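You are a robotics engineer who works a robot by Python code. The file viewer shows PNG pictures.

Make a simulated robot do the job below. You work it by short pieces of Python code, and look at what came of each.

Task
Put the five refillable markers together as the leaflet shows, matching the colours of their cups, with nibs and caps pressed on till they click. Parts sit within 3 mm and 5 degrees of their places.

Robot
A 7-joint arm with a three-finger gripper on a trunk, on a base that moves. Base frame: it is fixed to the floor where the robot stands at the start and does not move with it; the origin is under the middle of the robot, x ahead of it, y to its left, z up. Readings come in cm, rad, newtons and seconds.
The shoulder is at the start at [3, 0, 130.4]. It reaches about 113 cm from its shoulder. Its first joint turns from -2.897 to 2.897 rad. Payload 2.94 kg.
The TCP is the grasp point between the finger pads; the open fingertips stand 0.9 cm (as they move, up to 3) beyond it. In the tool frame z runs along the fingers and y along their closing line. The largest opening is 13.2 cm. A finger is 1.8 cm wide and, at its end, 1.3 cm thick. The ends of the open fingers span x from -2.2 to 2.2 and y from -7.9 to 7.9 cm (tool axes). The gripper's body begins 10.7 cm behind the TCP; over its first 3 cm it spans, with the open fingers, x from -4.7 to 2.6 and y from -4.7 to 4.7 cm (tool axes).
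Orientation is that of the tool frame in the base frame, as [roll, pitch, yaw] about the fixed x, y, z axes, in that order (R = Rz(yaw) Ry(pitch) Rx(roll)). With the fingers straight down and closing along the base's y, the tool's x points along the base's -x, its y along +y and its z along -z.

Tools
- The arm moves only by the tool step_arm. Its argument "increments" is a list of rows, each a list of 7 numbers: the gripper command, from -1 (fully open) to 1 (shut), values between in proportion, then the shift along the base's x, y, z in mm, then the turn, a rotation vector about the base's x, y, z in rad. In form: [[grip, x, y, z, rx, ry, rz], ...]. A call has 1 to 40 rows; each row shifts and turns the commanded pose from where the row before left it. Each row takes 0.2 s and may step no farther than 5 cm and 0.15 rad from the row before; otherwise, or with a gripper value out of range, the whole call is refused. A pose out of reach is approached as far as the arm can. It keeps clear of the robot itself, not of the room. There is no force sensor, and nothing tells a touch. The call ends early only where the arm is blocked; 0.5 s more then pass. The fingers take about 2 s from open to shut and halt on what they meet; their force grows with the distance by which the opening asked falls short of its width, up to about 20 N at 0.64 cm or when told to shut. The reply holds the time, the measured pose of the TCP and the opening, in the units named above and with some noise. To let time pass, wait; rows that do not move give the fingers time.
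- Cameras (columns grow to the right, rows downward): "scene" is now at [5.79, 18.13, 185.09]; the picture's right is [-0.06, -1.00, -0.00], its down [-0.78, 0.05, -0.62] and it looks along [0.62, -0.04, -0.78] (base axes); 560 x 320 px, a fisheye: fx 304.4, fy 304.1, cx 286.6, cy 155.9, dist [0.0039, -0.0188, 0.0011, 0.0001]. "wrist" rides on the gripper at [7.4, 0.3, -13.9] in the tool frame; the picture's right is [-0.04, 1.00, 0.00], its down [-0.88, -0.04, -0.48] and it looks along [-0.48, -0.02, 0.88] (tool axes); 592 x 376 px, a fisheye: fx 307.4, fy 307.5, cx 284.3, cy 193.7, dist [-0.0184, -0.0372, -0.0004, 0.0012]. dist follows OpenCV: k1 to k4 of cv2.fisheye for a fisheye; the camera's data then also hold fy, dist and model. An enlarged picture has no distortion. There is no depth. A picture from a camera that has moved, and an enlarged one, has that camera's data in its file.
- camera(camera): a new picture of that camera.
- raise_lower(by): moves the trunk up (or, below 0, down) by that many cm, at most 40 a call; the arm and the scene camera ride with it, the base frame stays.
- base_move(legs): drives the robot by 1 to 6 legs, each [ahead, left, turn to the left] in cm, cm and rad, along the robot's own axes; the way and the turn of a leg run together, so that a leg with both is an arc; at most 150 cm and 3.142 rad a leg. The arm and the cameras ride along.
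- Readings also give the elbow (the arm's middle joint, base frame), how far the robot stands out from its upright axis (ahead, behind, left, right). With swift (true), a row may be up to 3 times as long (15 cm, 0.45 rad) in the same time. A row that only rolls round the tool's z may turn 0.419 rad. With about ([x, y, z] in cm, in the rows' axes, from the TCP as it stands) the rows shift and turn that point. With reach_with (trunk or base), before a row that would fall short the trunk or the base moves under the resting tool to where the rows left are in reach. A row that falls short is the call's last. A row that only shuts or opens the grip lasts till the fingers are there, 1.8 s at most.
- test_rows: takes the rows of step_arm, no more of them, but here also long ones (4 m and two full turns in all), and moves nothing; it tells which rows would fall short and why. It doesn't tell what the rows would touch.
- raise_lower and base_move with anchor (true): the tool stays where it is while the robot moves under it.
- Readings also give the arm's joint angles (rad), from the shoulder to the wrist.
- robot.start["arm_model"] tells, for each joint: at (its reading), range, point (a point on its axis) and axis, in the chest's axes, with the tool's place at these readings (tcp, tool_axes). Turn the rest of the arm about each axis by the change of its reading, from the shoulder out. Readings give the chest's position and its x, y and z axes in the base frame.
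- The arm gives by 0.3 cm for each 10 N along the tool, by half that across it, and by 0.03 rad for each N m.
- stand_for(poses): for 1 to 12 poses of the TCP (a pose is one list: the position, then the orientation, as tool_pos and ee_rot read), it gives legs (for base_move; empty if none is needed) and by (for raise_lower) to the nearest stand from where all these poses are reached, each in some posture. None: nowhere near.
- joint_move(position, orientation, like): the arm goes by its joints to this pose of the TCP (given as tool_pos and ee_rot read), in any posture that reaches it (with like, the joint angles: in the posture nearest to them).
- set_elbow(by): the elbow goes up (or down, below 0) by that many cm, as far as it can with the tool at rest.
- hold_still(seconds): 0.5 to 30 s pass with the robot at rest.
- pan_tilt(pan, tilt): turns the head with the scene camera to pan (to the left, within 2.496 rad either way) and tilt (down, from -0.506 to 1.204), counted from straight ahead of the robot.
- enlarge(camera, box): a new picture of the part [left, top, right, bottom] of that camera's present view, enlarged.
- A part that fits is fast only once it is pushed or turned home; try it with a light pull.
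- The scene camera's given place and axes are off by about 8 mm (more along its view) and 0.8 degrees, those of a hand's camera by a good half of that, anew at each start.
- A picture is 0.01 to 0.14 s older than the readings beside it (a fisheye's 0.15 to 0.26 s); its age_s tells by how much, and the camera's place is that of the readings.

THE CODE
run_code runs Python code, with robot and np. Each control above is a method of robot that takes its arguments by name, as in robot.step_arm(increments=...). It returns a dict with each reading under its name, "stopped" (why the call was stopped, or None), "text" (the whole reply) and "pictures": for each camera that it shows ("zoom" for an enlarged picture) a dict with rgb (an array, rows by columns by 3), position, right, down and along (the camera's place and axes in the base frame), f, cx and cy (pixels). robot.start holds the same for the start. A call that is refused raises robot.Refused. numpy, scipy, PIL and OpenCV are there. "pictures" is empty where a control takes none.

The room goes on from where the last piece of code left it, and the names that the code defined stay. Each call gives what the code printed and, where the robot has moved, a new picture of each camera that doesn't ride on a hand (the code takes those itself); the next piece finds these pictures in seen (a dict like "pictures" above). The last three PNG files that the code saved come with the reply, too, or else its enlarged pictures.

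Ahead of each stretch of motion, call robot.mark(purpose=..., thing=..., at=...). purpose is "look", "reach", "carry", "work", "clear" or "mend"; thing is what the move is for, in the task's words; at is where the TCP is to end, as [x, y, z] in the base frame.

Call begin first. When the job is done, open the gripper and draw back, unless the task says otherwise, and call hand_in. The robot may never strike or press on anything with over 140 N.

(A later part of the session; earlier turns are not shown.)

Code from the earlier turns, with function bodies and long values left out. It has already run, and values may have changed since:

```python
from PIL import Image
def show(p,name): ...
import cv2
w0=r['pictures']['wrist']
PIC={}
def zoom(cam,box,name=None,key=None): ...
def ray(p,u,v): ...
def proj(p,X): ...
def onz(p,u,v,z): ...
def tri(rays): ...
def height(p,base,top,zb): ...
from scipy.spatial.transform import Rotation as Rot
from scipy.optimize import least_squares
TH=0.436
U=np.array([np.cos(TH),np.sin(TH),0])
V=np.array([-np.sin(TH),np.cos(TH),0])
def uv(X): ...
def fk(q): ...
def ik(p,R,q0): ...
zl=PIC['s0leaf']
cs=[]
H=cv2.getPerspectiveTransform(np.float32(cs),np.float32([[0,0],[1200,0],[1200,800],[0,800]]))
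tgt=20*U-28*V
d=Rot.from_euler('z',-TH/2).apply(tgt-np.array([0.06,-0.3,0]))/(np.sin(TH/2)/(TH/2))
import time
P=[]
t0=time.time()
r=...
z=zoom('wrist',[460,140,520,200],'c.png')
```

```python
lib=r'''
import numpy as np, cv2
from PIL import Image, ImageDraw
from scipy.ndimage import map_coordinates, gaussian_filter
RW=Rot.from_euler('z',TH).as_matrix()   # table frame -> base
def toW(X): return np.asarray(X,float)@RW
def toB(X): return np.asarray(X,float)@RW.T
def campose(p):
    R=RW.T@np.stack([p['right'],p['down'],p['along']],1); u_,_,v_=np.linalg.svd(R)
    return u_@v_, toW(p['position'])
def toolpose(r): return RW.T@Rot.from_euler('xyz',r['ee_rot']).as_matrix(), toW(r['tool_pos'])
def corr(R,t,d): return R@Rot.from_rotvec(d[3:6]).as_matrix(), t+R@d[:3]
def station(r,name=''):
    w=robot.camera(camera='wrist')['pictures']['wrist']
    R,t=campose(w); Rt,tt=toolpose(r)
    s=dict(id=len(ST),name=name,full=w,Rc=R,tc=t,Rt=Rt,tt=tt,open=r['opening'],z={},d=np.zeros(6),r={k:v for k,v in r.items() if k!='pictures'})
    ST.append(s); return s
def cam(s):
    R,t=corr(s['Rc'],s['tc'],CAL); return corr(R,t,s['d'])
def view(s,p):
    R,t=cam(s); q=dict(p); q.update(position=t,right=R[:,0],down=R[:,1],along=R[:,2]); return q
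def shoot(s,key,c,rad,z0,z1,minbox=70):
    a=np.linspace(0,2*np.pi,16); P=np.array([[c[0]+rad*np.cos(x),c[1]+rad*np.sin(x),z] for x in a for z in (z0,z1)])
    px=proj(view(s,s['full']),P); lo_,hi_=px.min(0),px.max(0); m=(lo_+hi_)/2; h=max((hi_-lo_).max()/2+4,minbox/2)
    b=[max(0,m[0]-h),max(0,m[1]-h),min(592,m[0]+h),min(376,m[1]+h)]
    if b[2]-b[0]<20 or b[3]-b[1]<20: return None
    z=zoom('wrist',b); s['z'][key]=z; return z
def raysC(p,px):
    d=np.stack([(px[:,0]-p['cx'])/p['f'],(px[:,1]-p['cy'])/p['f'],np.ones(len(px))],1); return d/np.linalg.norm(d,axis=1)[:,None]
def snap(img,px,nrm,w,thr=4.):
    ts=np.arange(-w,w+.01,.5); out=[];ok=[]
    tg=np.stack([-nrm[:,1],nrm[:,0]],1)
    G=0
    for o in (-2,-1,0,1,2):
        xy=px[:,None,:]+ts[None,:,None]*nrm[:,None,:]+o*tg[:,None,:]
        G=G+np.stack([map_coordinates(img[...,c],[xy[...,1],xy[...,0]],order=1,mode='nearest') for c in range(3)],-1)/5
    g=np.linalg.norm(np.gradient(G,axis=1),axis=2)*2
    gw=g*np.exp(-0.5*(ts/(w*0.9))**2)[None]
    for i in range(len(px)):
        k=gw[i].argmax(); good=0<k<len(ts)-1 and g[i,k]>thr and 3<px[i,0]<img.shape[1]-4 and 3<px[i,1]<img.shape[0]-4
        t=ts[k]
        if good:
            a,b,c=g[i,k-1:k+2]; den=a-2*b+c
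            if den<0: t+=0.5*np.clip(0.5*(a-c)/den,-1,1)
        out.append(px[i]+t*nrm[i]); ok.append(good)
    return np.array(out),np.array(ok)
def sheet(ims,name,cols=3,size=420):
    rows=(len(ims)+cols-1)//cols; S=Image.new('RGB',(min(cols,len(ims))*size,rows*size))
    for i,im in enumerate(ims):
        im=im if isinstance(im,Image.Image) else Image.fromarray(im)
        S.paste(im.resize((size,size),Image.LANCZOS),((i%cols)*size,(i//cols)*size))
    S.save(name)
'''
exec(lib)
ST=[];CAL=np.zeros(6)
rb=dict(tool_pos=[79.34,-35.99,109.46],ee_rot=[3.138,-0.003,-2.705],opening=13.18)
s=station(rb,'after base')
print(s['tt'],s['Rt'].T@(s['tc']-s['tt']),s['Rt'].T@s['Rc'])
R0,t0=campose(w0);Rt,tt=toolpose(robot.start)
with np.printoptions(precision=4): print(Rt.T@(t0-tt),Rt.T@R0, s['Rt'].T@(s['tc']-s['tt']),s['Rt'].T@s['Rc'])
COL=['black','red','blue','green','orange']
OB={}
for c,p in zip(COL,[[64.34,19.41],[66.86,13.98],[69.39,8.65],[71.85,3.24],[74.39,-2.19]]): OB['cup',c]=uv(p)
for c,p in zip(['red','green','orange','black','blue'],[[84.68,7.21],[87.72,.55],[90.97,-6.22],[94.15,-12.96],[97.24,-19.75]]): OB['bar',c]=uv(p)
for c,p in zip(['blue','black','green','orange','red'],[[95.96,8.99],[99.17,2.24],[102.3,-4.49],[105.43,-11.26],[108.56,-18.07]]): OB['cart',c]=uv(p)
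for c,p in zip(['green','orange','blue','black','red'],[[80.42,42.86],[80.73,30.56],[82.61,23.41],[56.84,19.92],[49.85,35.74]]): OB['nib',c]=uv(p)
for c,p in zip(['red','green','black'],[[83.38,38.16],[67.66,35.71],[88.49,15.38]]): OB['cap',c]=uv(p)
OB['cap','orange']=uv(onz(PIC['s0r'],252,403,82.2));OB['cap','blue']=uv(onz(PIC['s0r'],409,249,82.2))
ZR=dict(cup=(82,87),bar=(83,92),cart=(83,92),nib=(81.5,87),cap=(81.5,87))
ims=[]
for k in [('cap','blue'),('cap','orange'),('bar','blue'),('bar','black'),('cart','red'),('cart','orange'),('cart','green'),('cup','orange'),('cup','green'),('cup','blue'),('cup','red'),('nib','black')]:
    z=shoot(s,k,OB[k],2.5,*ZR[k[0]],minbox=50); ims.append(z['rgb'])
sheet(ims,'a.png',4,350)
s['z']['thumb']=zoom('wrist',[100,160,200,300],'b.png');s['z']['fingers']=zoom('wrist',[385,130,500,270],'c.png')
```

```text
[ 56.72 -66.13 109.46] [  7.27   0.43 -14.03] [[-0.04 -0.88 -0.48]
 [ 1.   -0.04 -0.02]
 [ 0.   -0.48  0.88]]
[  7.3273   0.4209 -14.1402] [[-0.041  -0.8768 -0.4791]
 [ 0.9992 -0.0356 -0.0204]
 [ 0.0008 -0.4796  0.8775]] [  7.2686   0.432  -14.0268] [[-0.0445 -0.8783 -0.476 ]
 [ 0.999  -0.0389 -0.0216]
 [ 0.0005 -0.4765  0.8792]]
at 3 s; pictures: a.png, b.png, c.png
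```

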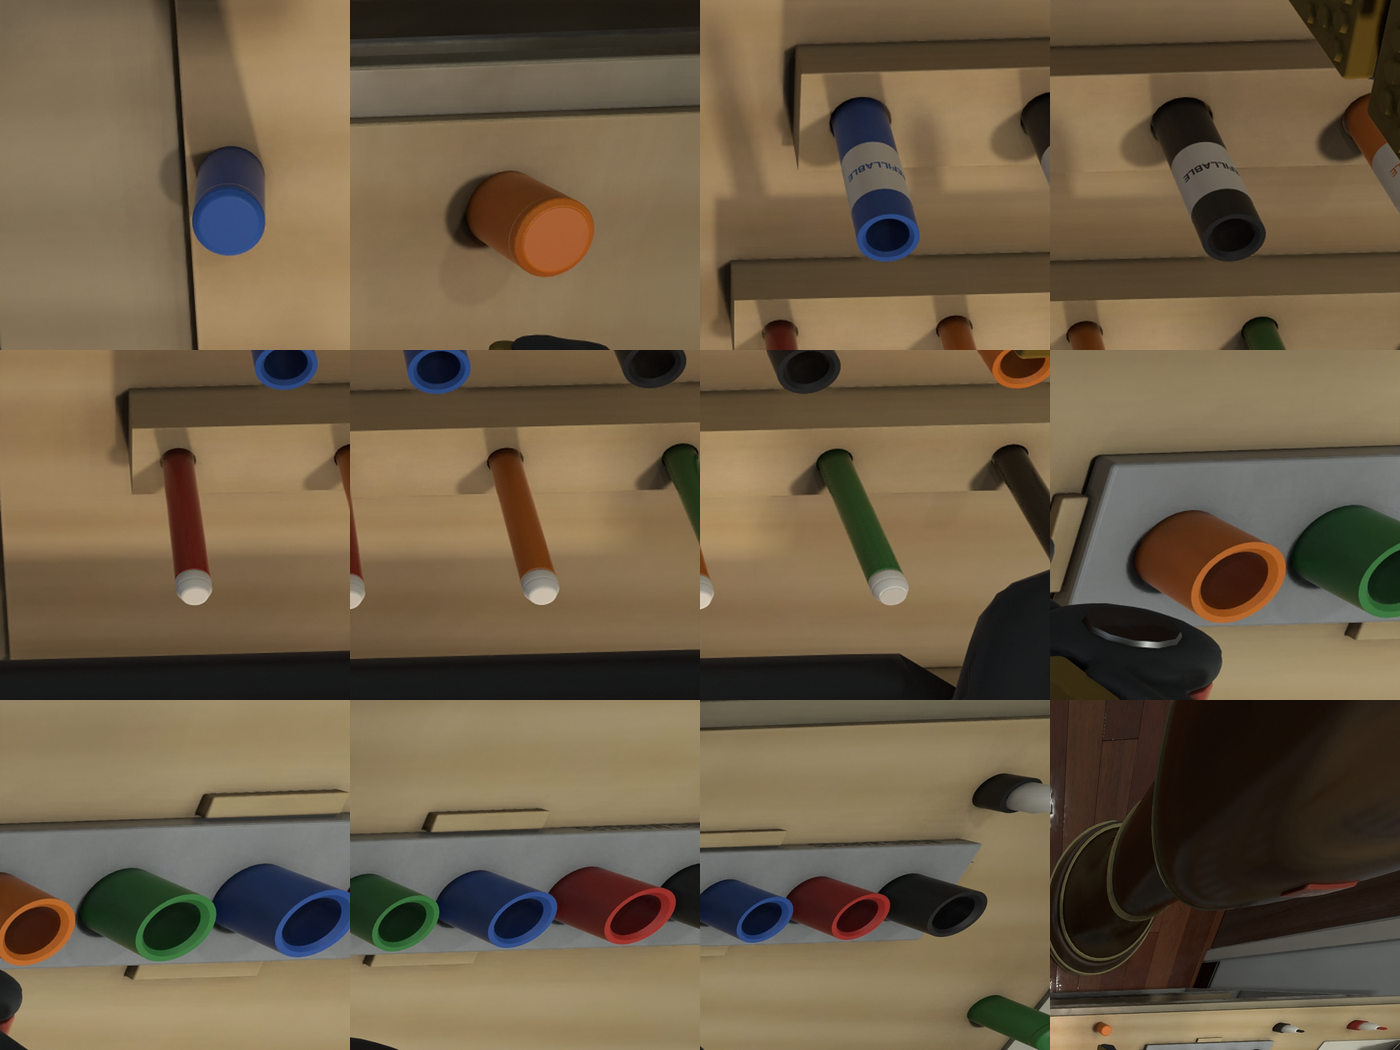

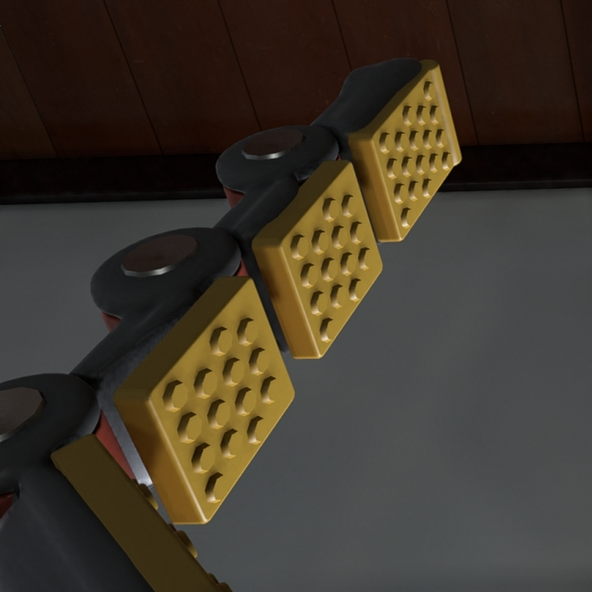

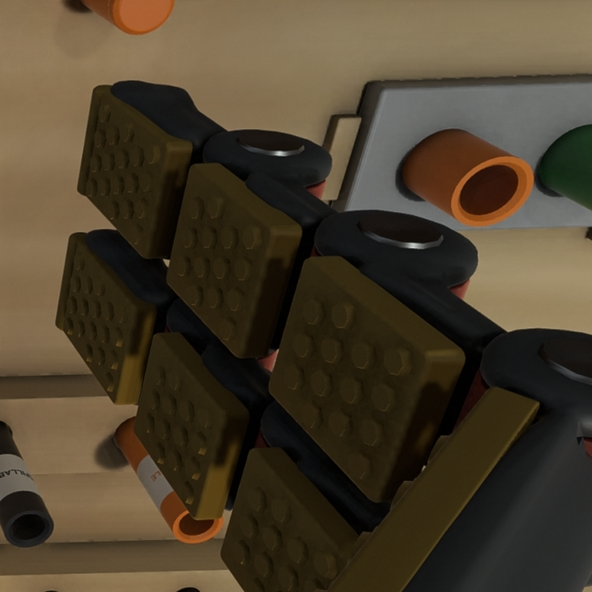

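```python
lib2=r'''
def g_of(w): return float(np.clip(1-2*w/13.2,-1,1))
def mark(purpose,thing,atW): robot.mark(purpose=purpose,thing=thing,at=[round(float(x),1) for x in toB(atW)])
def rows_for(pts,grip,rot=None,vmax=4.0,acc=1.3,blend=3.0,nmin=1):
    """pts: way points relative to the present commanded pose (cm, table frame); rot: whole turn (rotvec, table frame)"""
    P=[np.zeros(3)]+[np.asarray(p,float) for p in pts]; Q=[P[0]]
    for i in range(1,len(P)-1):
        a,b,c=P[i-1],P[i],P[i+1]; la,lc=np.linalg.norm(a-b),np.linalg.norm(c-b)
        A=b+(a-b)*min(blend/la,.5); C=b+(c-b)*min(blend/lc,.5)
        Q+=[(1-t)**2*A+2*t*(1-t)*b+t*t*C for t in np.linspace(0,1,12)]
    Q.append(P[-1]); Q=np.array(Q); S=np.r_[0,np.cumsum(np.linalg.norm(np.diff(Q,axis=0),axis=1))]; L=S[-1]
    rot=np.zeros(3) if rot is None else np.asarray(rot,float)
    n=nmin
    while True:
        v=np.minimum(vmax,acc*np.minimum(np.arange(n)+.7,n-np.arange(n)-.3))
        if v.sum()>=L and np.linalg.norm(rot)*v.max()/v.sum()<0.13: break
        n+=1
    f=np.r_[0,np.cumsum(v)]/v.sum()
    X=np.stack([np.interp(f*L,S,Q[:,i]) for i in range(3)],1)
    return [[float(grip)]+[float(x) for x in toB(X[i+1]-X[i])*10]+[float(x) for x in toB(rot*(f[i+1]-f[i]))] for i in range(n)]
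LOG=[]
def run(rows,**kw):
    global LAST,GRIP
    r=robot.step_arm(increments=rows,**kw); LAST=r; GRIP=rows[-1][0]
    if r['stopped']: print('STOPPED',r['stopped'],r['text'])
    LOG.append((rows,{k:v for k,v in r.items() if k!='pictures'}))
    return r
'''
exec(lib2)
mark('reach','orange cartridge',[*OB['cart','orange'],97])
r=robot.raise_lower(by=-10); print(r['text'])
s=station(r,'lowered')
def shootall(s,keys,name='a.png',size=300,cols=4,rad=2.2):
    ims=[]
    for k in keys:
        z=shoot(s,k,OB[k],rad,*ZR[k[0]],minbox=50)
        if z is not None: ims.append(z['rgb'])
    if name: sheet(ims,name,cols,size)
shootall(s,[('cap','blue'),('cap','orange'),('bar','blue'),('bar','black'),('cart','red'),('cart','orange'),('cup','orange'),('cup','green')])
print(s['tt'],s['tc'],s['Rt'].T@(s['tc']-s['tt']))
d=np.array([74,-60.3,99.4])-s['tt']
r=run(rows_for([d],g_of(3.6))); print(r['text'])
s=station(r,'mid'); print(d,s['tt'],s['tc'],s['Rt'].T@(s['tc']-s['tt']))
Image.fromarray(s['full']['rgb']).resize((1184,752),Image.LANCZOS).save('b.png')
```

```text
time: 4.8
tool_pos: [79.24, -35.92, 99.59]
ee_rot: [3.14, -0.001, -2.705]
opening: 13.18
joint angles: [0.859, 0.155, 0.586, 1.724, 0.002, 0.674, -0.86]
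elbow: [52.27, -24.08, 156.77]
trunk travel left (down, up): [-26.8, 27.2]
robot x, y, heading: [29.61, -16.28, 0.434]
stands out: [43.0, 30.0, 27.2, 47.4]
chest position: [30.17, -16.46, 120.45]
chest axes: [[0.9065, 0.4222, -0.0028], [-0.4221, 0.9065, 0.0017], [0.0032, -0.0004, 1.0]]
head pan, tilt: [-0.063, 0.892]
[ 56.66 -66.02  99.59] [ 49.45 -65.6  113.57] [  7.22   0.45 -13.97]
time: 7.6
tool_pos: [92.38, -23.28, 99.38]
ee_rot: [-3.139, 0.002, -2.71]
opening: 3.6
joint angles: [0.576, 0.354, 0.513, 1.485, 0.002, 0.782, -0.574]
elbow: [59.93, -18.78, 152.81]
joints allow a turn about the tool's z of: [3.491, -2.443]
trunk travel left (down, up): [-26.8, 27.2]
robot x, y, heading: [29.61, -16.28, 0.434]
stands out: [60.2, 30.0, 27.2, 39.0]
chest position: [30.4, -16.23, 120.42]
chest axes: [[0.9065, 0.4222, -0.0043], [-0.4222, 0.9065, 0.0015], [0.0045, 0.0005, 1.0]]
head pan, tilt: [-0.063, 0.892]
[17.34  5.72 -0.19] [ 73.91 -60.12  99.38] [ 66.73 -59.7  113.45] [  7.15   0.35 -14.09]
at 8 s; pictures: scene, a.png, b.png
```

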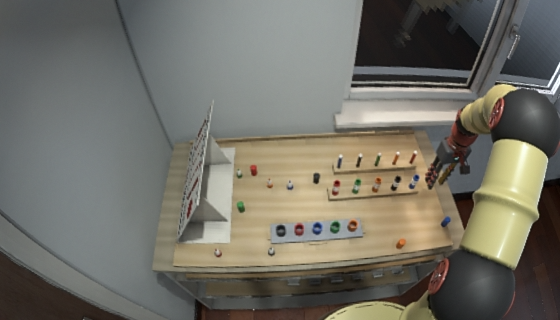

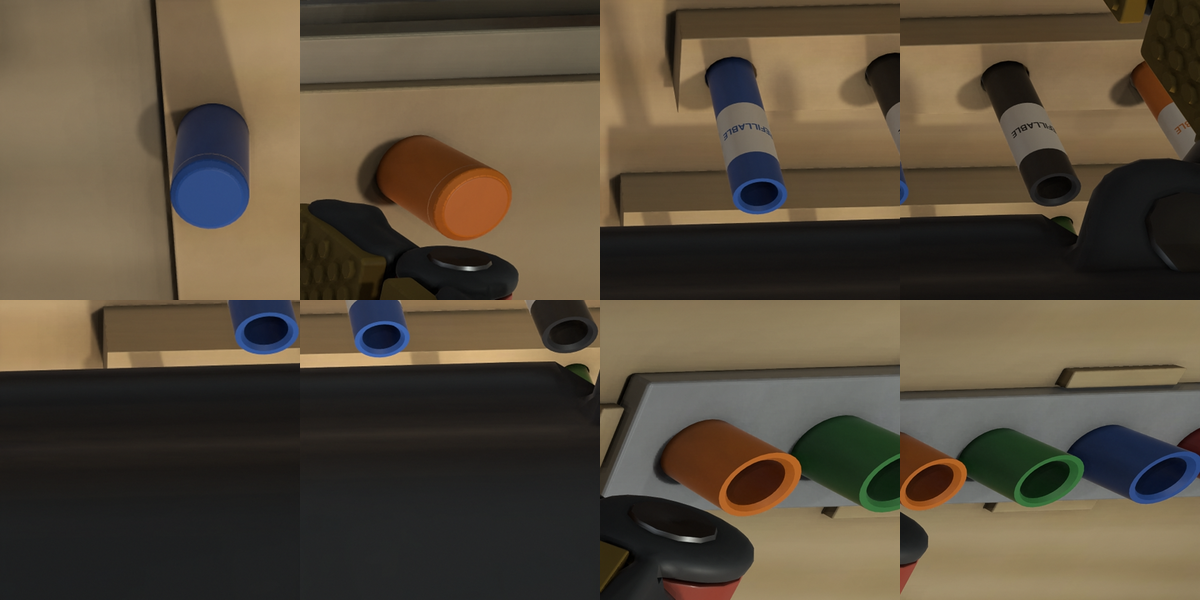

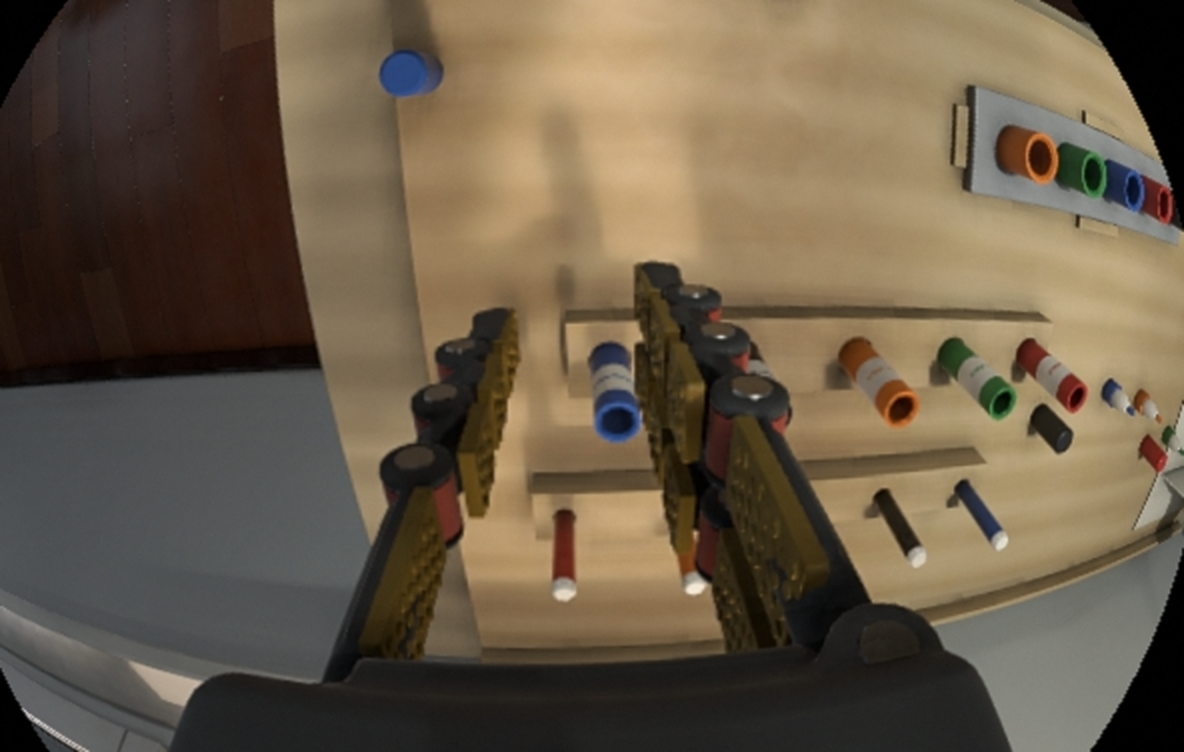

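```python
shootall(s,[('cap','blue'),('bar','blue'),('bar','orange'),('bar','green'),('bar','red'),('cart','red'),('cart','black'),('cart','blue'),('cup','orange'),('cup','green'),('cap','black'),('nib','blue')],name=None)
s['z']['fing']=zoom('wrist',[225,115,365,255],'b.png')
lib3=r'''
FEAT=dict(
 bar=[('circ','rb','zb','all'),('side','rb','zrack+0.5','zb-0.2')],
 cup=[('circ','rc','zc','all'),('side','rc','zc-2.4','zc-0.2')],
 cap=[('circ','rp','z0','near'),('circ','rp','zp','far'),('side','rp','z0+0.3','zp-0.3')],
 cart=[('side','rk','zrack+0.5','zk-0.7'),('circ','rk','zk','near')],
 nib=[('circ','rn','z0','near'),('circ','rn','zn','near'),('side','rn','z0+0.2','zn-0.2')])
def ev(e,D): return eval(e,{},D) if isinstance(e,str) else e
def samples(f,c,D,o,tilt=(0,0),zref=0):
    """points on the outline and points a little outside; c: axis place at zref"""
    r=ev(f[1],D); ax=lambda z: np.array([c[0]+tilt[0]*(z-zref),c[1]+tilt[1]*(z-zref),z])
    if f[0]=='circ':
        C=ax(ev(f[2],D)); a0=np.arctan2(o[1]-C[1],o[0]-C[0])
        a=a0+dict(all=np.linspace(0,2*np.pi,40,endpoint=False),near=np.linspace(-1.15,1.15,20),far=np.pi+np.linspace(-1.3,1.3,20))[f[3]] if isinstance(f[3],str) else a0+np.asarray(f[3])
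        e=lambda a: np.stack([np.cos(a),np.sin(a),-(np.cos(a)*tilt[0]+np.sin(a)*tilt[1])],1)
        return C+r*e(a), C+r*e(a+1e-3)
    z0_,z1_=ev(f[2],D),ev(f[3],D); n=int(np.clip((z1_-z0_)*4,4,16)); P=[];Q=[]
    for z in np.linspace(z0_,z1_,n):
        C=ax(z); dd=np.linalg.norm((o-C)[:2]); a0=np.arctan2(o[1]-C[1],o[0]-C[0]); b=np.arccos(min(1,r/dd))
        for sg in (-1,1):
            p=C+r*np.array([np.cos(a0+sg*b),np.sin(a0+sg*b),0]); P.append(p);Q.append(p+1e-3*np.array([tilt[0],tilt[1],1]))
    return np.array(P),np.array(Q)
def pxn(v,P,Q):
    a=proj(v,P); t=proj(v,Q)-a; t/=np.linalg.norm(t,axis=1)[:,None]; return a,np.stack([t[:,1],-t[:,0]],1)
def prep(z,sig):
    k=('f',sig)
    if k not in z: z[k]=gaussian_filter(np.sqrt(z['rgb'].astype(np.float32)+4)*16,(sig,sig,0))
    return z[k]
def coarse(s,key,feats,c,D,span=0.9,step=0.05,tilt=(0,0),zref=0):
    z=s['z'][key]; v=view(s,z); img=prep(z,2.5); gy,gx=np.gradient(img,axis=(0,1))
    PQ=[samples(f,c,D,v['position'],tilt,zref) for f in feats]; P=np.vstack([a for a,b in PQ]);Q=np.vstack([b for a,b in PQ]); _,n=pxn(v,P,Q)
    g=np.arange(-span,span+1e-6,step); dd=np.array([[a,b,0] for a in g for b in g])
    px=np.round(proj(v,P[None]+dd[:,None])).astype(int); ins=(px>=0).all(-1)&(px<img.shape[0]).all(-1); px=np.clip(px,0,img.shape[0]-1)
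    sc=np.linalg.norm(gx[px[...,1],px[...,0]]*n[None,:,0:1]+gy[px[...,1],px[...,0]]*n[None,:,1:2],axis=-1)
    sc=(np.sqrt(sc)*ins).sum(1); return np.asarray(c[:2])+dd[sc.argmax(),:2]
def edges(s,key,feats,c,D,wcm=0.07,tilt=(0,0),zref=0):
    z=s['z'][key]; v=view(s,z); img=prep(z,1.0); out=[]
    for f in feats:
        P,Q=samples(f,c,D,v['position'],tilt,zref); a,n=pxn(v,P,Q)
        w=max(3,round(wcm*z['f']/((P.mean(0)-v['position'])@v['along'])))
        m,ok=snap(img,a,n,w,thr=1.5); out.append((f,raysC(z,m[ok]),m[ok]))
    return out
def resid(f,dC,R,o,c,D,tilt=(0,0),zref=0):
    d=dC@R.T; r=ev(f[1],D); a=np.array([tilt[0],tilt[1],1.]); C0=np.array([c[0],c[1],zref],float)
    if f[0]=='circ':
        C=C0+a*(ev(f[2],D)-zref); a=a/np.linalg.norm(a); X=o+d*(((C-o)@a)/(d@a))[:,None]; e=X-C; rr=np.linalg.norm(e,axis=1); e=e/rr[:,None]
        nn=np.cross(np.cross(a,e),d); nn/=np.linalg.norm(nn,axis=1)[:,None]
        return (rr-r)*np.abs((nn*e).sum(1))
    n=np.cross(d,a); n/=np.linalg.norm(n,axis=1)[:,None]; return np.abs(n@(C0-o))-r
def overlay(s,key,feats,c,D,E=None,tilt=(0,0),zref=0):
    z=s['z'][key]; v=view(s,z); im=Image.fromarray(z['rgb']); dr=ImageDraw.Draw(im)
    for f in feats:
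        P,Q=samples(f,c,D,v['position'],tilt,zref)
        for x,y in proj(v,P): dr.ellipse([x-1.5,y-1.5,x+1.5,y+1.5],fill=(0,255,255))
    if E:
        for f,_,m in E:
            for x,y in m: dr.ellipse([x-1,y-1,x+1,y+1],fill=(255,0,255))
    dr.text((4,4),f"{s['id']} {key}",fill=(255,255,255)); return im
def fit1(s,key,feats,c,D,free=(),span=0.9,tilt=None,zref=0,its=(0.12,0.07,0.05),tprior=0.03):
    D=dict(D); tl=np.zeros(2) if tilt is None else np.array(tilt,float); t0=tl.copy()
    if span: c=coarse(s,key,feats,c,D,span,tilt=tl,zref=zref)
    R,o=cam(s); c=np.array(c[:2],float); D0=dict(D)
    for w in its:
        E=edges(s,key,feats,c,D,w,tl,zref)
        def fun(x):
            DD=dict(D); DD.update(zip(free,x[4:])); t=x[2:4] if tilt is not None else (0,0)
            return np.concatenate([resid(f,d,R,o,x[:2],DD,t,zref) for f,d,m in E if len(d)]+[0.01*(x[2:4]-t0)/tprior,[0.01*(x[4+i]-D0[k])/0.3 for i,k in enumerate(free)]])
        so=least_squares(fun,np.r_[c,tl,[D[k] for k in free]],loss='cauchy',f_scale=0.02); c=so.x[:2]; D.update(zip(free,so.x[4:]))
        if tilt is not None: tl=so.x[2:4]
    return dict(c=c,D=D,E=E,tilt=tl,rms=float(np.median(np.abs(so.fun))),n=len(so.fun))
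'''
exec(lib3)
D=dict(z0=82.2,zrack=84.2,rb=1.0,zb=90.6,rc=1.48,zc=86.1,rp=1.1,zp=85.9,rk=0.55,zk=90.2,rn=1.0,zn=83.4)
USE={0:[('cap','blue'),('cap','orange'),('bar','blue'),('bar','black'),('cart','red'),('cart','orange'),('cart','green'),('cup','orange'),('cup','green'),('cup','blue')],
1:[('cap','blue'),('cap','orange'),('bar','blue'),('bar','black'),('cup','orange'),('cup','green')],
2:[('cap','blue'),('bar','blue'),('bar','orange'),('bar','green'),('bar','red'),('cart','red'),('cart','black'),('cart','blue'),('cup','orange'),('cup','green'),('cap','black')]}
FR=dict(cap=('rp','zp'),bar=('rb',),cart=('rk',),cup=('rc',),nib=('rn','zn'))
OBS={};ims=[]
for i,ks in USE.items():
    for k in ks:
        f=fit1(ST[i],k,FEAT[k[0]],OB[k],D,FR[k[0]],span=1.1); OBS[i,k]=f
        print(i,k,f['c'],f['c']-OB[k],[round(f['D'][x],3) for x in FR[k[0]]],round(f['rms'],4),f['n']); ims.append(overlay(ST[i],k,FEAT[k[0]],f['c'],f['D'],f['E']))
sheet(ims[:16],'a.png',4,380); sheet(ims[16:],'c.png',4,380)
```

```text
0 ('cap', 'blue') [ 64.81 -67.67] [0.92 1.1 ] [np.float64(1.17), np.float64(86.049)] 0.0245 57
0 ('cap', 'orange') [ 59.47 -48.45] [1.2  0.67] [np.float64(1.124), np.float64(85.791)] 0.0042 63
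0 ('bar', 'blue') [ 80.41 -58.59] [0.6  0.38] [np.float64(1.044)] 0.0044 75
0 ('bar', 'black') [ 79.38 -51.96] [-0.49 -0.45] [np.float64(1.009)] 0.0063 64
0 ('cart', 'red') [ 91.28 -61.5 ] [0.51 0.73] [np.float64(0.643)] 0.006 55
0 ('cart', 'orange') [ 91.37 -54.28] [0.56 0.45] [np.float64(0.645)] 0.0091 55
0 ('cart', 'green') [ 91.51 -47.04] [0.68 0.23] [np.float64(0.649)] 0.0056 55
0 ('cup', 'orange') [ 67.66 -33.14] [1.15 0.26] [np.float64(1.542)] 0.0036 59
0 ('cup', 'green') [ 67.72 -27.31] [1.23 0.1 ] [np.float64(1.544)] 0.004 59
0 ('cup', 'blue') [ 67.77 -21.49] [ 1.22 -0.03] [np.float64(1.544)] 0.0057 59
1 ('cap', 'blue') [ 64.51 -67.53] [0.62 1.24] [np.float64(1.092), np.float64(86.105)] 0.0191 51
1 ('cap', 'orange') [ 59.23 -48.58] [0.97 0.54] [np.float64(1.109), np.float64(85.983)] 0.0015 68
1 ('bar', 'blue') [ 79.7 -58.6] [-0.1   0.37] [np.float64(1.02)] 0.0041 75
1 ('bar', 'black') [ 79.76 -51.61] [-0.11 -0.1 ] [np.float64(1.018)] 0.0028 75
1 ('cup', 'orange') [ 67.31 -33.41] [ 0.81 -0.01] [np.float64(1.525)] 0.0032 59
1 ('cup', 'green') [ 67.36 -27.66] [ 0.86 -0.26] [np.float64(1.524)] 0.0036 58
2 ('cap', 'blue') [ 65.09 -67.86] [1.2  0.91] [np.float64(1.097), np.float64(85.9)] 0.015 28
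2 ('bar', 'blue') [ 80.92 -58.22] [1.12 0.75] [np.float64(1.026)] 0.0041 75
2 ('bar', 'orange') [ 80.35 -44.96] [ 0.52 -0.9 ] [np.float64(0.981)] 0.005 61
2 ('bar', 'green') [ 80.88 -37.57] [ 1.13 -1.02] [np.float64(1.013)] 0.0137 63
2 ('bar', 'red') [ 80.98 -30.6 ] [ 1.18 -1.37] [np.float64(1.012)] 0.0146 63
2 ('cart', 'red') [ 91.54 -61.15] [0.77 1.08] [np.float64(0.638)] 0.006 55
2 ('cart', 'black') [ 91.81 -39.75] [0.97 0.1 ] [np.float64(0.643)] 0.0042 55
2 ('cart', 'blue') [ 91.9 -32.6] [ 1.12 -0.22] [np.float64(0.641)] 0.0059 55
2 ('cup', 'orange') [ 67.78 -33.02] [1.27 0.38] [np.float64(1.423)] 0.0325 31
2 ('cup', 'green') [ 66.33 -27.  ] [-0.17  0.4 ] [np.float64(1.412)] 0.0221 32
2 ('cap', 'black') [ 87.82 -24.03] [ 1.11 -0.6 ] [np.float64(1.11), np.float64(86.035)] 0.004 68
at 8 s; pictures: b.png, a.png, c.png
```

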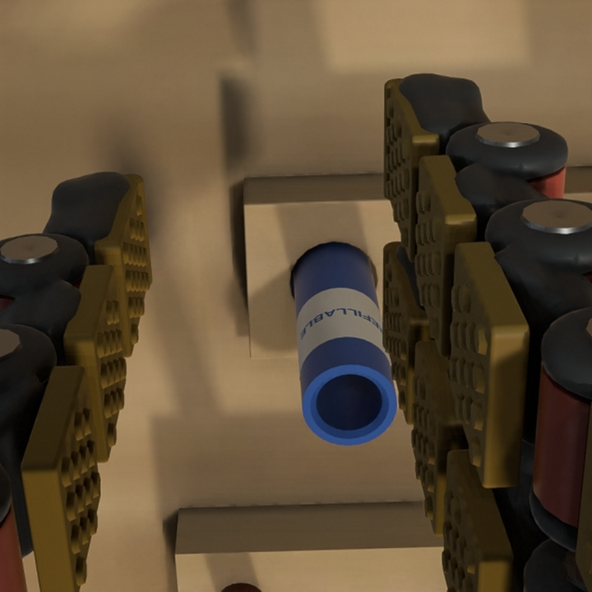

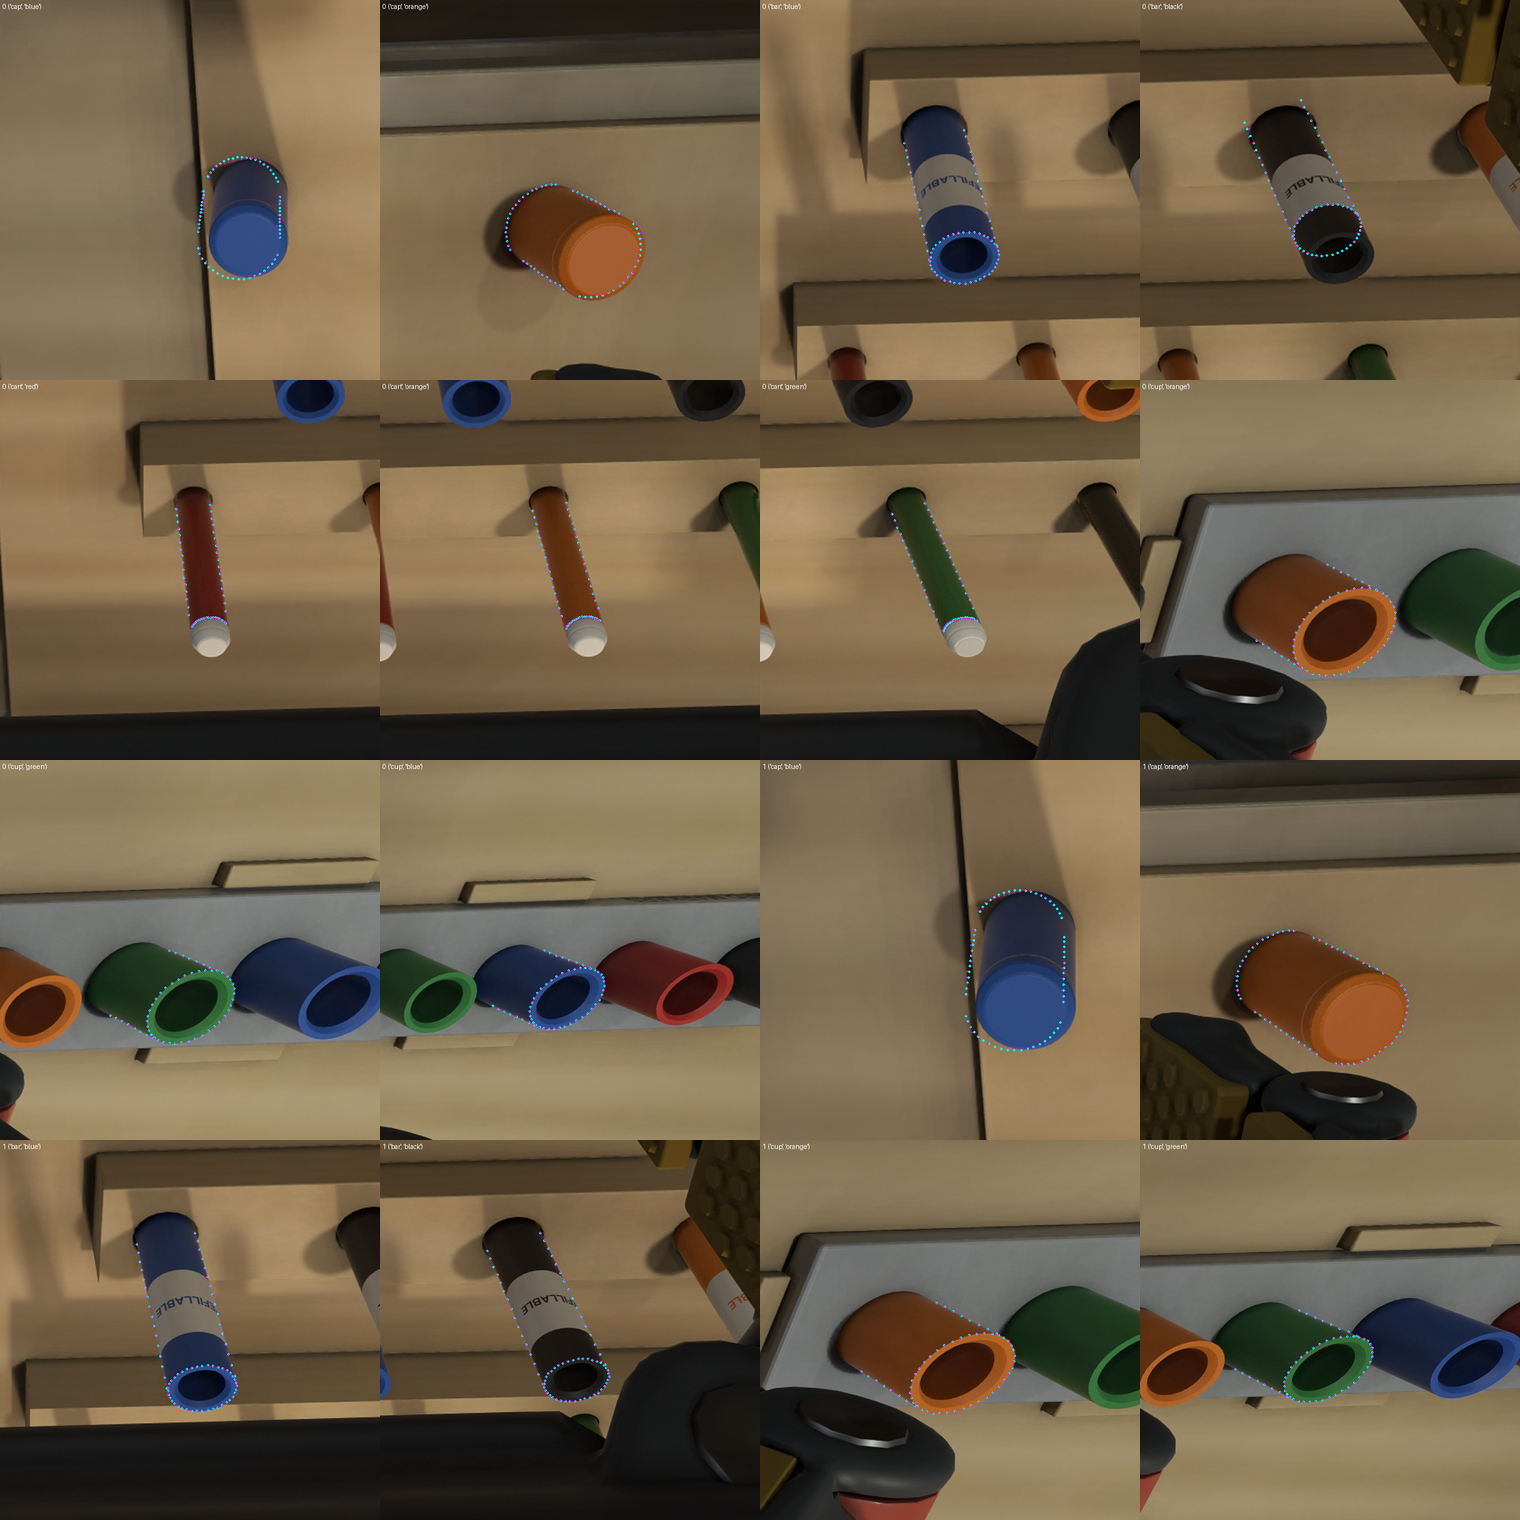

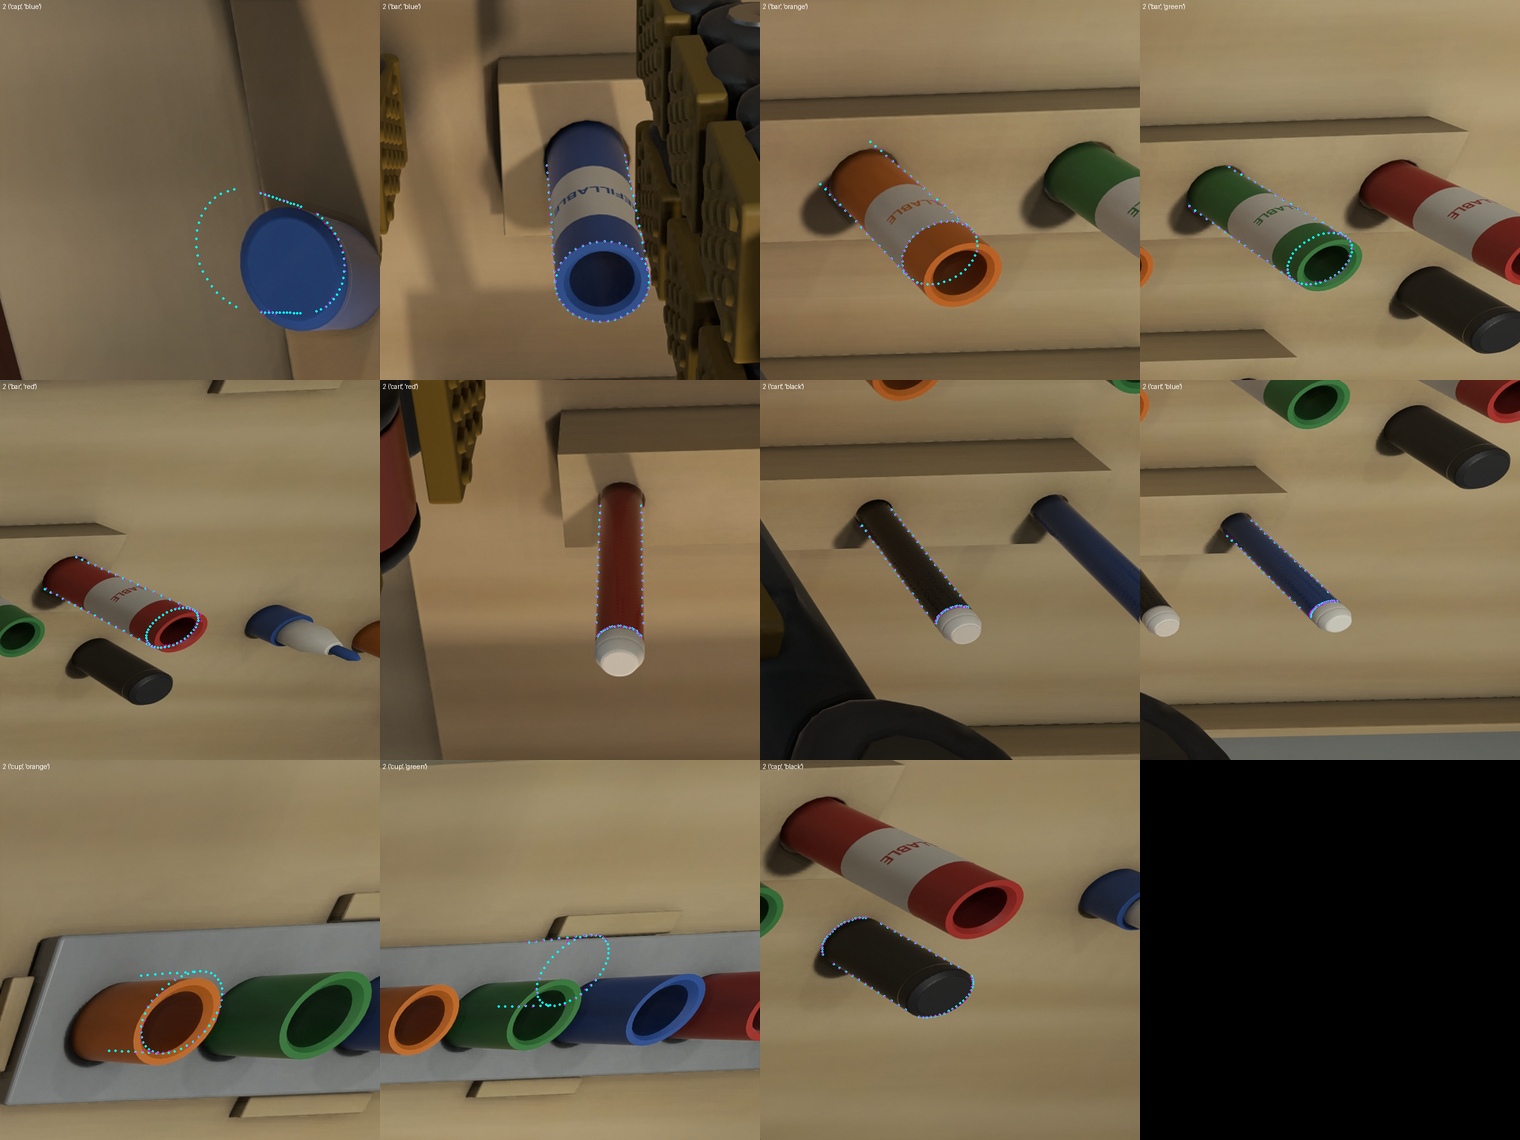

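```python
lib4=r'''
DN=['z0','rb','zb','rc','zc','rp','zp','rk','zk','rn','zn']
def bundle(OBS,sp=0.03,sr=0.0012,verbose=True,extra=None):
    global CAL,D
    ks=sorted({k for i,k in OBS}); ss=sorted({i for i,k in OBS}); nD=len(DN)
    x0=np.r_[CAL,[D[n] for n in DN],np.concatenate([OB[k] for k in ks]),np.concatenate([ST[i]['d'] for i in ss])]
    o1=6+nD;o2=o1+2*len(ks)
    def fun(x,split=False):
        DD=dict(D);DD.update(zip(DN,x[6:o1])); out=[]
        C={i:corr(*corr(ST[i]['Rc'],ST[i]['tc'],x[:6]),x[o2+6*j:o2+6*j+6]) for j,i in enumerate(ss)}
        for (i,k),f in OBS.items():
            j=ks.index(k); e=np.concatenate([resid(ft,d,*C[i],x[o1+2*j:o1+2*j+2],DD) for ft,d,m in f['E'] if len(d)])
            if split: out.append(((i,k),np.median(np.abs(e)))); continue
            out.append(np.sign(e)*np.sqrt(np.log1p((e/0.02)**2))*0.02/0.03)
        if split: return out
        out+= [x[:3]/0.3,x[3:6]/0.007,(x[6:o1]-x0[6:o1])/1.0,(x[o2:].reshape(-1,6)/np.r_[[sp]*3,[sr]*3]).ravel()]
        if extra: out.append(extra(x[:6],DD))
        return np.concatenate(out)
    so=least_squares(fun,x0,x_scale='jac',max_nfev=40); x=so.x
    CAL=x[:6].copy(); D.update({n:float(v) for n,v in zip(DN,x[6:o1])})
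    for j,k in enumerate(ks): OB[k]=x[o1+2*j:o1+2*j+2].copy()
    for j,i in enumerate(ss): ST[i]['d']=x[o2+6*j:o2+6*j+6].copy()
    sd=np.sqrt(np.diag(np.linalg.inv(so.jac.T@so.jac)))
    if verbose:
        with np.printoptions(precision=4):
            print('CAL',CAL,'+-',sd[:6]); print({n:(round(D[n],3),round(float(e),2)) for n,e in zip(DN,sd[6:o1])})
            for i in ss[-8:]: print(i,ST[i]['d'])
            print('worst',[(a,round(float(b),3)) for a,b in sorted(fun(x,True),key=lambda t:-t[1])[:5]])
'''
exec(lib4)
bad=[(0,('cap','blue')),(0,('bar','black')),(1,('cap','blue')),(2,('cap','blue')),(2,('bar','orange')),(2,('bar','green')),(2,('bar','red')),(2,('cup','orange')),(2,('cup','green'))]
for b in bad: OBS.pop(b)
for (i,k),f in OBS.items(): OB[k]=f['c']
D.update(rb=1.02,rc=1.53,rk=0.64,rp=1.11)
t0=time.time();bundle(OBS);print(time.time()-t0)
for k in OB: print(k,OB[k])
```

```text
CAL [-0.006   0.1849 -0.3536 -0.0014 -0.0008 -0.0027] +- [0.3    0.2898 0.2636 0.0015 0.0016 0.0026]
{'z0': (81.045, 0.29), 'rb': (1.09, 0.0), 'zb': (89.524, 0.26), 'rc': (1.589, 0.01), 'zc': (85.337, 0.28), 'rp': (1.162, 0.01), 'zp': (85.027, 0.28), 'rk': (0.666, 0.0), 'zk': (89.595, 0.28), 'rn': (1.0, 1.0), 'zn': (83.4, 1.0)}
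0 [ 0.0412 -0.0078 -0.0186  0.0003  0.0009 -0.001 ]
1 [-0.0334  0.0318  0.005  -0.0011 -0.      0.001 ]
2 [-0.0079 -0.0222  0.0101  0.0007 -0.0008 -0.0002]
worst [((0, ('cart', 'green')), 0.008), ((0, ('cart', 'orange')), 0.008), ((0, ('cap', 'orange')), 0.007), ((1, ('bar', 'blue')), 0.006), ((0, ('cup', 'blue')), 0.006)]
9.289040803909302
('cup', 'black') [66.52 -9.58]
('cup', 'red') [ 66.51 -15.56]
('cup', 'blue') [ 68.19 -20.14]
('cup', 'green') [ 68.17 -26.13]
('cup', 'orange') [ 68.12 -32.12]
('bar', 'red') [ 79.8  -29.23]
('bar', 'green') [ 79.75 -36.55]
('bar', 'orange') [ 79.83 -44.06]
('bar', 'black') [ 81.86 -50.72]
('bar', 'blue') [ 81.82 -58.18]
('cart', 'blue') [ 92.84 -31.57]
('cart', 'black') [ 92.78 -38.99]
('cart', 'green') [ 92.75 -46.36]
('cart', 'orange') [ 92.66 -53.82]
('cart', 'red') [ 92.61 -61.25]
('nib', 'green') [91.    4.89]
('nib', 'orange') [86.08 -6.39]
('nib', 'blue') [ 84.77 -13.67]
('nib', 'black') [59.94 -5.95]
('nib', 'red') [60.28 11.34]
('cap', 'red') [91.7  -0.62]
('cap', 'green') [76.41  3.8 ]
('cap', 'black') [ 88.73 -22.45]
('cap', 'orange') [ 59.8  -47.82]
('cap', 'blue') [ 63.88 -68.77]
at 8 s; pictures: none, as the robot has not moved
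```

```python
done={k for i,k in OBS}
for k in OB:
    if k not in done: OB[k]=OB[k]+[1.8,1.0]
OB['cup','red']=OB['cup','blue']+[0.04,6];OB['cup','black']=OB['cup','blue']+[0.08,12]
for j,c in enumerate(['orange','green','red']): OB['bar',c]=OB['bar','black']+(j+1)*np.array([0.05,7.46])
OB['cap','blue']=np.array([65.2,-66.9])
D['zrack']=83.0;D['zn']=82.4;D['rn']=1.1
ims=[]
for i,k in bad+[(2,('nib','blue'))]:
    f=fit1(ST[i],k,FEAT[k[0]],OB[k],D,FR[k[0]] if k[0]=='nib' else (),span=0.8 if k[0] in('nib','cap') else 0.4); OBS[i,k]=f
    print(i,k,f['c'],f['c']-OB[k],[round(f['D'][x],3) for x in FR[k[0]]],round(f['rms'],4),f['n']); ims.append(overlay(ST[i],k,FEAT[k[0]],f['c'],f['D'],f['E']))
sheet(ims,'a.png',4,300)
s=ST[2]
s['z']['t1']=zoom('wrist',[228,145,278,195]);s['z']['t2']=zoom('wrist',[295,125,375,205])
sheet([s['z']['t1']['rgb'],s['z']['t2']['rgb']],'b.png',2,592)
Image.fromarray(np.hstack([cv2.resize(ST[0]['z']['thumb']['rgb'][30:230,330:530],None,fx=3,fy=3,interpolation=cv2.INTER_CUBIC),cv2.resize(ST[0]['z']['fingers']['rgb'][60:360,0:300],None,fx=2,fy=2,interpolation=cv2.INTER_CUBIC)])).save('c.png')
```

```text
0 ('cap', 'blue') [ 65.42 -67.45] [ 0.22 -0.55] [1.162, 85.027] 0.0032 68
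0 ('bar', 'black') [ 81.87 -50.72] [ 0.01 -0.  ] [1.09] 0.0033 73
1 ('cap', 'blue') [ 65.42 -67.44] [ 0.22 -0.54] [1.162, 85.027] 0.0031 68
2 ('cap', 'blue') [ 65.4  -67.45] [ 0.2  -0.55] [1.162, 85.027] 0.0045 59
2 ('bar', 'orange') [ 81.93 -43.28] [ 0.02 -0.02] [1.09] 0.004 74
2 ('bar', 'green') [ 81.98 -35.83] [ 0.02 -0.03] [1.09] 0.0041 73
2 ('bar', 'red') [ 82.03 -28.4 ] [ 0.02 -0.06] [1.09] 0.0059 74
2 ('cup', 'orange') [ 68.1  -32.12] [-0.03  0.01] [1.589] 0.0046 58
2 ('cup', 'green') [ 68.15 -26.13] [-0.02  0.  ] [1.589] 0.0049 58
2 ('nib', 'blue') [ 86.7 -12.6] [0.13 0.06] [np.float64(1.083), np.float64(82.424)] 0.0015 52
at 8 s; pictures: a.png, b.png, c.png
```

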